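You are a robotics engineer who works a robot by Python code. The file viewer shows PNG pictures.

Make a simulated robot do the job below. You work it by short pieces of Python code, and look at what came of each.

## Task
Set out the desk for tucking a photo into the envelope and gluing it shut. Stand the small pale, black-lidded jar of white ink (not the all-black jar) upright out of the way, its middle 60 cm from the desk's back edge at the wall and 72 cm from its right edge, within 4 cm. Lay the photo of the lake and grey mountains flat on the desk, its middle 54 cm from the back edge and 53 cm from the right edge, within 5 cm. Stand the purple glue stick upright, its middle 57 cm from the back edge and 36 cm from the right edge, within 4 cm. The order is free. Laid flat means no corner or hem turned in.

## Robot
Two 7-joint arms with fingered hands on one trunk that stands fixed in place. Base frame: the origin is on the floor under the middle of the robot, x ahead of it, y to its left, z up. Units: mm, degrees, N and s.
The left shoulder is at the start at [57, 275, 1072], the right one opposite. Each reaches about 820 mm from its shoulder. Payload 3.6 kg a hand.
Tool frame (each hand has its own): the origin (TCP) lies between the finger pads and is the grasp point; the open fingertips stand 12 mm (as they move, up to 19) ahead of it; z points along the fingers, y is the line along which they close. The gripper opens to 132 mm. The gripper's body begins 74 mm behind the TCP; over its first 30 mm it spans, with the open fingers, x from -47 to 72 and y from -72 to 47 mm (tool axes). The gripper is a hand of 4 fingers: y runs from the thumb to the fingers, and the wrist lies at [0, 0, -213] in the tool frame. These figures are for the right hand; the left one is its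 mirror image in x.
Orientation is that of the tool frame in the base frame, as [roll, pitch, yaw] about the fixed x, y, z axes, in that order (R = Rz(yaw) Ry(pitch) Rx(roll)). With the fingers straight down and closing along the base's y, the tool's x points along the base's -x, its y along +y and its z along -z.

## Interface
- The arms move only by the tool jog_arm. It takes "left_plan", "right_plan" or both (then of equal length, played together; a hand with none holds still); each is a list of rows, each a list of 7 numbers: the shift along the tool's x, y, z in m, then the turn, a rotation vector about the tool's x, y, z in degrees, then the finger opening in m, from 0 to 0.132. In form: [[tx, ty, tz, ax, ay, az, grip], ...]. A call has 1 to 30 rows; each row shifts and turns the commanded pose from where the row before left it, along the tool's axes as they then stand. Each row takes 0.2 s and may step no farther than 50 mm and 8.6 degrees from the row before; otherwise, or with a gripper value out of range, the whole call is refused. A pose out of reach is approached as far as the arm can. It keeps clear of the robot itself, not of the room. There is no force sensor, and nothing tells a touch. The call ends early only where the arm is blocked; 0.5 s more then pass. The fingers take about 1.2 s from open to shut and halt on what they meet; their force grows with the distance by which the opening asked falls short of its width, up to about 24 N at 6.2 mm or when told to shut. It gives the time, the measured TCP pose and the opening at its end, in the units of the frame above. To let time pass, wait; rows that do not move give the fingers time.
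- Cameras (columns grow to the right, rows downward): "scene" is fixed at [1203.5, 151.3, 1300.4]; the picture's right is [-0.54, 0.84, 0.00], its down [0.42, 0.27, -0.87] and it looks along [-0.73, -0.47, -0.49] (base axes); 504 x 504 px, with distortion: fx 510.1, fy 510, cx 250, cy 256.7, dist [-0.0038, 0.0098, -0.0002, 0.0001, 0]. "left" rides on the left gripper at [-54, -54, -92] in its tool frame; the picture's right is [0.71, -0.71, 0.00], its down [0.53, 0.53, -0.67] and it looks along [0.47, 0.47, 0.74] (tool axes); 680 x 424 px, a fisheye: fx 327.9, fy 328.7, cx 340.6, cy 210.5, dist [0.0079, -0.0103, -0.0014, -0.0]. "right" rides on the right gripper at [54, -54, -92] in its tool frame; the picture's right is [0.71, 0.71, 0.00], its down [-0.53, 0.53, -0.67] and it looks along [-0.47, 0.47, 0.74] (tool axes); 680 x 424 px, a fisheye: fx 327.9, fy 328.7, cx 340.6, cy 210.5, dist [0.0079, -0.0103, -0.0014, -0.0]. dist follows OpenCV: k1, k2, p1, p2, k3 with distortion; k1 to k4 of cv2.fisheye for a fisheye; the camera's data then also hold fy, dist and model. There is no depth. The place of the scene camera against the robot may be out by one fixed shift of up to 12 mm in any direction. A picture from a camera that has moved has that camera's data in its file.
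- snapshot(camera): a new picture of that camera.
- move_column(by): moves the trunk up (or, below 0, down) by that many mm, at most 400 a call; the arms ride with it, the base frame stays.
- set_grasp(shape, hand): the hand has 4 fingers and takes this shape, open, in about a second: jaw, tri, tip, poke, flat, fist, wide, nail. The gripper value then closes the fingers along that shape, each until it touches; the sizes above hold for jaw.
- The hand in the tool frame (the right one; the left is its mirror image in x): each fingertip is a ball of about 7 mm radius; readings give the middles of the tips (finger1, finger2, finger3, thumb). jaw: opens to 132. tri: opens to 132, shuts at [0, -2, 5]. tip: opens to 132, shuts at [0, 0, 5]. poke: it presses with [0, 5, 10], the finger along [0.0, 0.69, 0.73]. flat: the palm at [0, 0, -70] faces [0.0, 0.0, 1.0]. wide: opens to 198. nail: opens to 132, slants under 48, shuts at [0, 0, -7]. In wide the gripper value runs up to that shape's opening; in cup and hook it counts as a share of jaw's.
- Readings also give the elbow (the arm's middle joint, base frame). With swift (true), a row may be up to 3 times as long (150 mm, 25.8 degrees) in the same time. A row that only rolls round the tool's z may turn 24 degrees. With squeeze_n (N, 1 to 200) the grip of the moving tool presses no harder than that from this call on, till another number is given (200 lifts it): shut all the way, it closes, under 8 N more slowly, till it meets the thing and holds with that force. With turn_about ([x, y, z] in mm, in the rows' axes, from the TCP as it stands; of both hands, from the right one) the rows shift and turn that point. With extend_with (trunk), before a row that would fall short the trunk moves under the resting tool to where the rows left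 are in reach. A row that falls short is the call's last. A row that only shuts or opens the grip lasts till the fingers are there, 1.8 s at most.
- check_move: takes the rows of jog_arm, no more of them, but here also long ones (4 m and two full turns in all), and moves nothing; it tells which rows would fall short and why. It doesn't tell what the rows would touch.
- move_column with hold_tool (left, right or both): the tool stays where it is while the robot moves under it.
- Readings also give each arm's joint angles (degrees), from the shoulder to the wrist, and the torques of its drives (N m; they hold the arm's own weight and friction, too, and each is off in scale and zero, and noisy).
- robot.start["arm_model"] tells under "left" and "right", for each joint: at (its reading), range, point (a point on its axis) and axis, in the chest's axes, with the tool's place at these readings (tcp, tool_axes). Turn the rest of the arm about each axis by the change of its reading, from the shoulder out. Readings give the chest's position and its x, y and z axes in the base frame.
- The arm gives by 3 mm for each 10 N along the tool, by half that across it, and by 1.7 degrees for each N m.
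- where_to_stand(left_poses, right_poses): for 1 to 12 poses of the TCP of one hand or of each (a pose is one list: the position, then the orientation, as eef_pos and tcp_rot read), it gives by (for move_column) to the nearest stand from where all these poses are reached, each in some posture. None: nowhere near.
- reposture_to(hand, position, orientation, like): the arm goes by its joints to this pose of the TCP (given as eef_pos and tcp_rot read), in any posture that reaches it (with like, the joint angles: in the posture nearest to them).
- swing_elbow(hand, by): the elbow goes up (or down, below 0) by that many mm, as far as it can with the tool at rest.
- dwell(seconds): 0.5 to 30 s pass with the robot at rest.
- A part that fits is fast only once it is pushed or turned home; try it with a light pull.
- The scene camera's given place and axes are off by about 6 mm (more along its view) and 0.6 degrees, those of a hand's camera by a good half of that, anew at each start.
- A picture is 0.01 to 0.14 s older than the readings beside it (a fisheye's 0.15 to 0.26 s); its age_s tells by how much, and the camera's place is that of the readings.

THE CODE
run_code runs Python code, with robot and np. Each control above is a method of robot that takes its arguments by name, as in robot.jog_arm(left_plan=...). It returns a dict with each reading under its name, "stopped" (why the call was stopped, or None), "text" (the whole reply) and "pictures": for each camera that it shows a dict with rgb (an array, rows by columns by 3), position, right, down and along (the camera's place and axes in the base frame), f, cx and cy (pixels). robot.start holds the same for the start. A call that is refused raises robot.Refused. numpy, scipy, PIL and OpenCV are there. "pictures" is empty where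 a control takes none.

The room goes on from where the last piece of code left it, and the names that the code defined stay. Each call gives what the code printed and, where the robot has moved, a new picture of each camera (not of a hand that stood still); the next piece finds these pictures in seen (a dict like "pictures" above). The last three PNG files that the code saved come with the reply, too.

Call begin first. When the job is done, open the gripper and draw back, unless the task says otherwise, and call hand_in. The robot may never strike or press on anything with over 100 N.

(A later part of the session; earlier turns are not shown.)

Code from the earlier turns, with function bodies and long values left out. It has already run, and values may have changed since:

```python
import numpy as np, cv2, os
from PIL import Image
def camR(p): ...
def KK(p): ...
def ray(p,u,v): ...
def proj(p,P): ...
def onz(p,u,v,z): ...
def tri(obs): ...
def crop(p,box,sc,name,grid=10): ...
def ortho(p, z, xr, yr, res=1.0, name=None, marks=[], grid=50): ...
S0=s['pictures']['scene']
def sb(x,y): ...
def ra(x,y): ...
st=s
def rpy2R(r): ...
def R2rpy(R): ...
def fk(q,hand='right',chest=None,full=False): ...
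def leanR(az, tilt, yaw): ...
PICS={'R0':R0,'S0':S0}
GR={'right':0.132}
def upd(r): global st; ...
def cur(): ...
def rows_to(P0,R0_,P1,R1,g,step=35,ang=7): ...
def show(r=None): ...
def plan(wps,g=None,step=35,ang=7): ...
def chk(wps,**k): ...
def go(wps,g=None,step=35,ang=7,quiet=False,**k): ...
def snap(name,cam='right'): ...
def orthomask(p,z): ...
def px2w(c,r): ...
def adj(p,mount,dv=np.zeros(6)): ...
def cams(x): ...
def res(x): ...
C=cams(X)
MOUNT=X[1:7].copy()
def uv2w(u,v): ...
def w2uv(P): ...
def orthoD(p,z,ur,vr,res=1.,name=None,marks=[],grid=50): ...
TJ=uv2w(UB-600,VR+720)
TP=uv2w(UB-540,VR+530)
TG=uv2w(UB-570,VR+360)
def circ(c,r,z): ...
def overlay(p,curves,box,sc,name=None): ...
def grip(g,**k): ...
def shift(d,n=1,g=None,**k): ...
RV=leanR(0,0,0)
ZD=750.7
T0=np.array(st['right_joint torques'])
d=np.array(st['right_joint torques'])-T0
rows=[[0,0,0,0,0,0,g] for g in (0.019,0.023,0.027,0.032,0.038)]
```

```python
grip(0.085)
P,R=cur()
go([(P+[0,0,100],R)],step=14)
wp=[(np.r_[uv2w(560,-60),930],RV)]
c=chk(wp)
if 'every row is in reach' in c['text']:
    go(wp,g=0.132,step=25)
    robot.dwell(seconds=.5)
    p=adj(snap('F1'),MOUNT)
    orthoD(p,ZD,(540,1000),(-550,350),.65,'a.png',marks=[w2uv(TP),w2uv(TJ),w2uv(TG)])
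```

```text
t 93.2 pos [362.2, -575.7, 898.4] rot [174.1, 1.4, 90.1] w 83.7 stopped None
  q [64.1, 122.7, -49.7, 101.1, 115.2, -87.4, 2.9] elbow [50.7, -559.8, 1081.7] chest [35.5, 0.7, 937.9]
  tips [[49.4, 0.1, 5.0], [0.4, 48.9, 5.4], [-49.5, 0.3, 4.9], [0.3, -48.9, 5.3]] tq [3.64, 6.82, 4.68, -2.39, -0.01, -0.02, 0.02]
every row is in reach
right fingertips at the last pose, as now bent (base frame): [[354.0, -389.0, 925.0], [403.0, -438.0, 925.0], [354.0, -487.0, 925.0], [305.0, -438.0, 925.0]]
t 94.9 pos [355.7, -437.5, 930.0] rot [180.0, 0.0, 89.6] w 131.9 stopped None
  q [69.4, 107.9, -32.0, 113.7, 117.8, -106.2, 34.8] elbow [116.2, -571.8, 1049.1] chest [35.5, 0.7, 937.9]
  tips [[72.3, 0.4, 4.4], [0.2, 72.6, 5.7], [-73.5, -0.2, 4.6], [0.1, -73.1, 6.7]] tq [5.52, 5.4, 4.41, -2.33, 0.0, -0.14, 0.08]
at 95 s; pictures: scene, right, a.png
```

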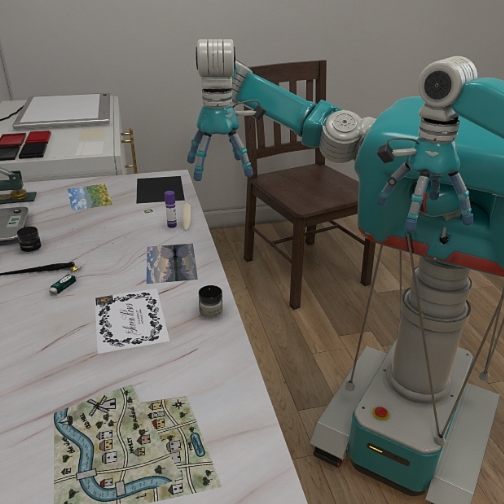

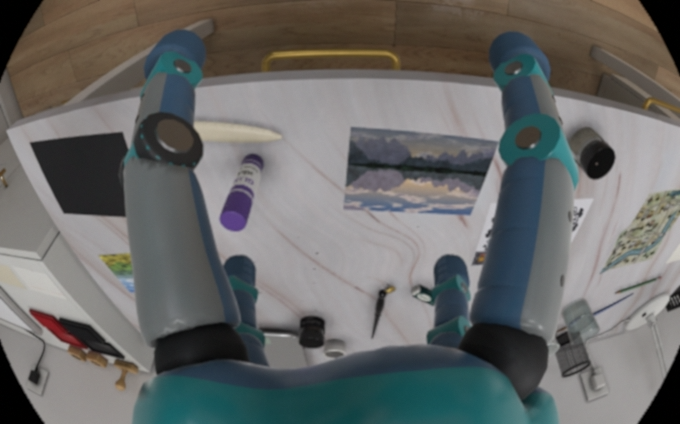

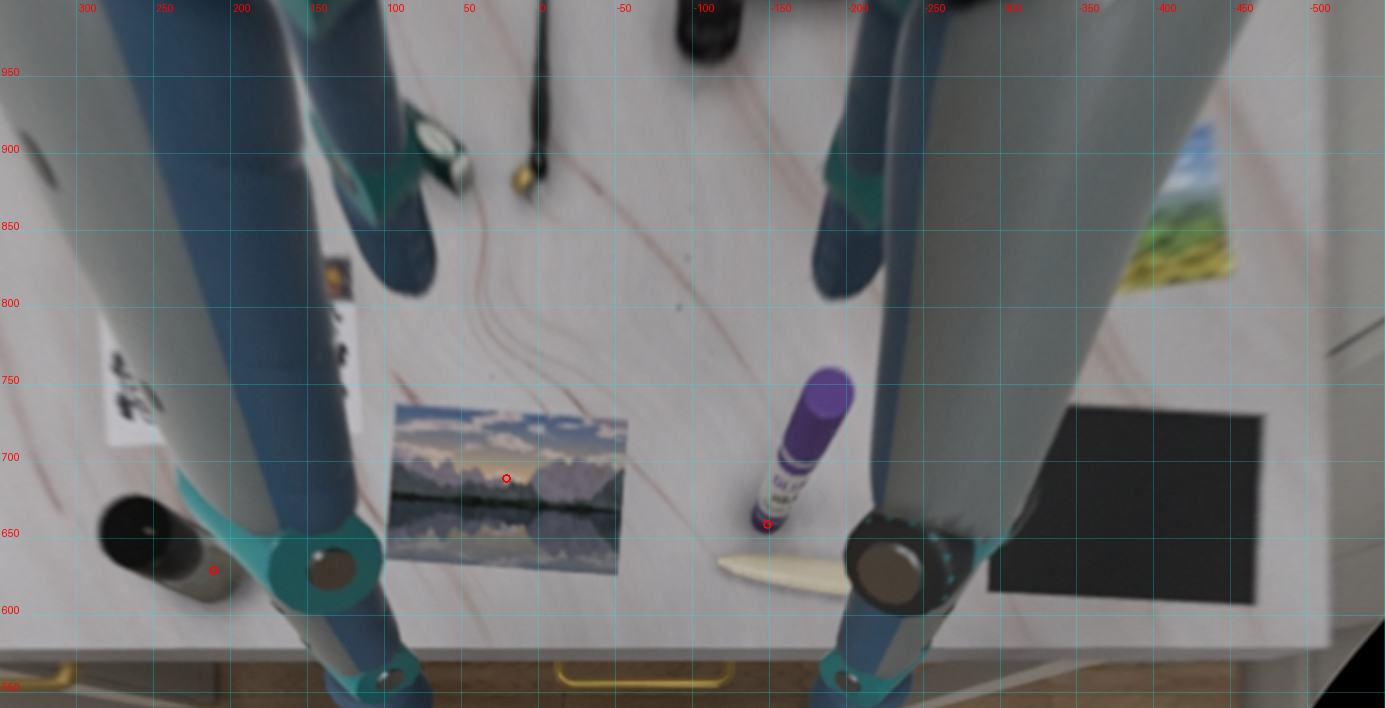

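```python
wp=[(np.r_[uv2w(470,-20),930],RV)]
c=chk(wp)
if 'every row is in reach' in c['text']: go(wp,step=25)
robot.dwell(seconds=2)
p=adj(PICS['F1'],MOUNT)
back=[w2uv(onz(C['R1'],u,v,ZD))[0] for u,v in [(310,324),(380,324)]]
print('back edge',back,'corner',w2uv(onz(p,7,130,ZD)))
ub=np.mean(back); vr=w2uv(onz(C['R2'],79.5,104.5,ZD))[1]; print(ub,vr)
for n,W in [('jar',onz(p,598,160,794.5)),('glue',onz(p,233,220,837.5)),('photo',np.mean([onz(p,*c,ZD) for c in [(351,126),(498,141),(470,214),(344,209)]],0))]:
    u,v=w2uv(W); print(n,round(ub-u),round(v-vr))
SF=snap('SF','scene')
Image.fromarray(np.hstack([S0['rgb'][90:420,0:250],SF['rgb'][90:420,0:250]])).resize((1500,990),Image.LANCZOS).save('a.png')
```

```text
every row is in reach
right fingertips at the last pose, as now bent (base frame): [[316.0, -274.0, 925.0], [390.0, -347.0, 925.0], [317.0, -420.0, 925.0], [244.0, -347.0, 924.0]]
t 96.6 pos [317.5, -348.4, 929.8] rot [179.9, 0.1, 90.1] w 131.9 stopped None
  q [79.1, 98.5, -29.9, 127.9, 124.6, -108.3, 59.4] elbow [157.3, -566.6, 1039.4] chest [36.6, 0.9, 937.8]
  tips [[72.3, 0.4, 4.4], [0.2, 72.6, 5.7], [-73.5, -0.2, 4.6], [0.1, -73.1, 6.7]] tq [5.32, 4.56, 3.71, -2.68, 0.11, 0.02, -0.03]
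back edge [np.float64(1229.694945330338), np.float64(1231.393262624404)] corner [ 580.3  -509.86]
1230.544103977371 -509.2158398418444
jar 607 712
glue 569 362
photo 549 530
at 99 s; pictures: scene, right, a.png
```

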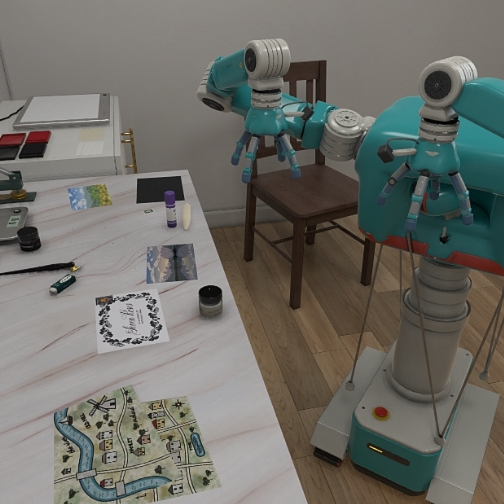

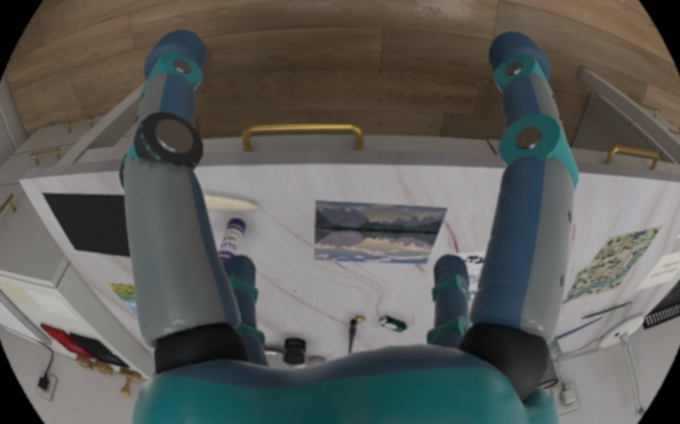

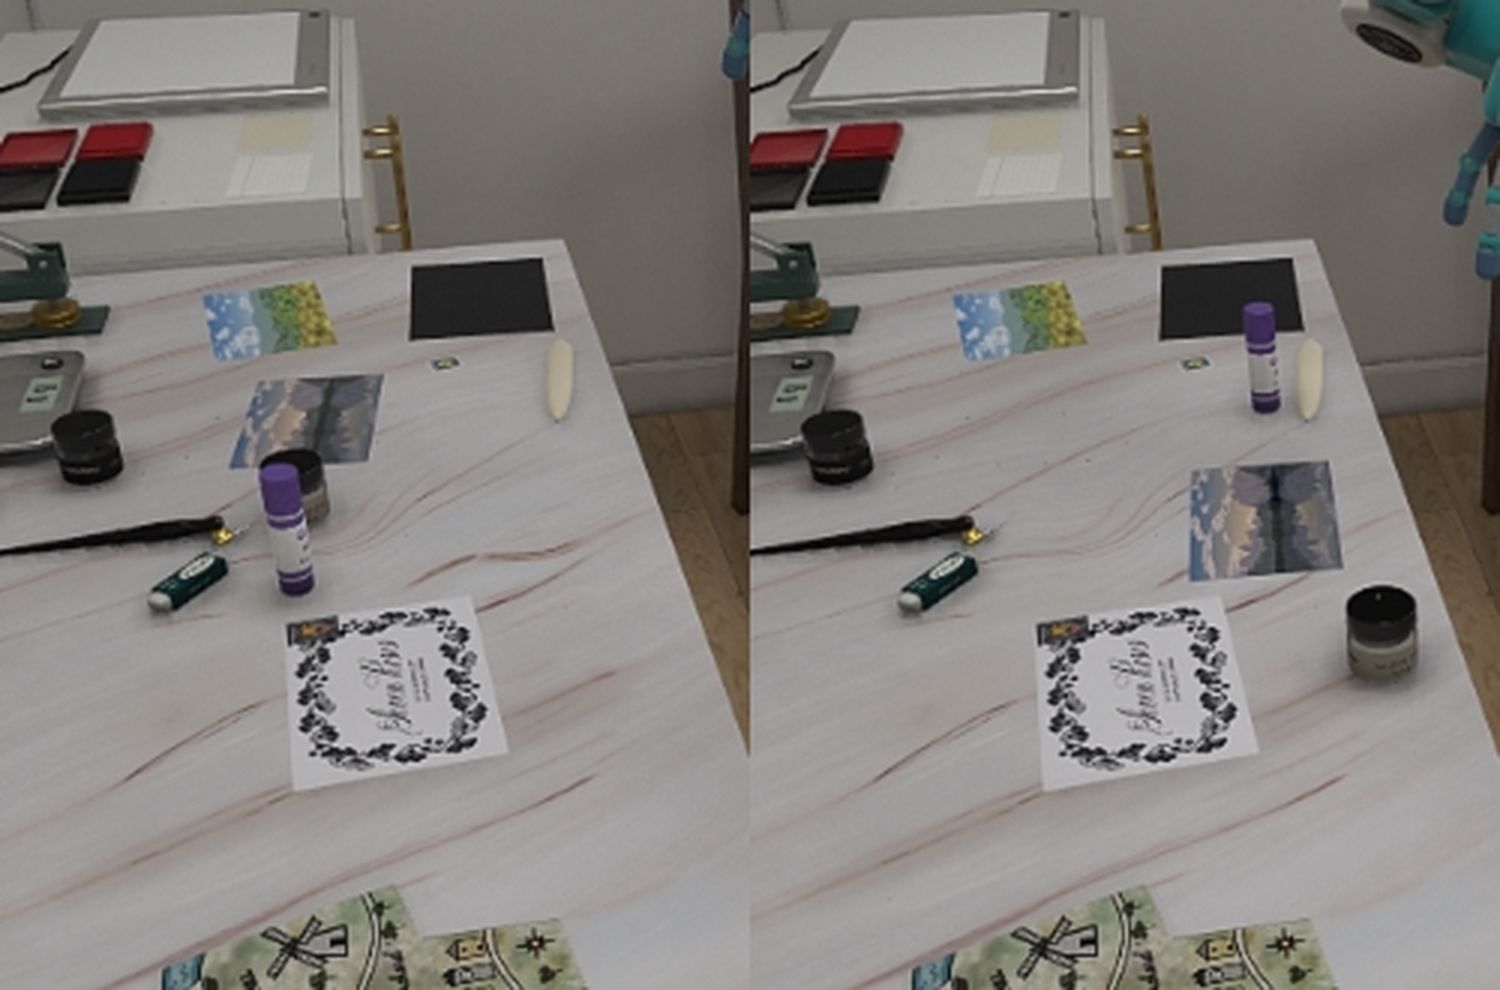

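Request:
hand_in()

```text
Handed in.
```

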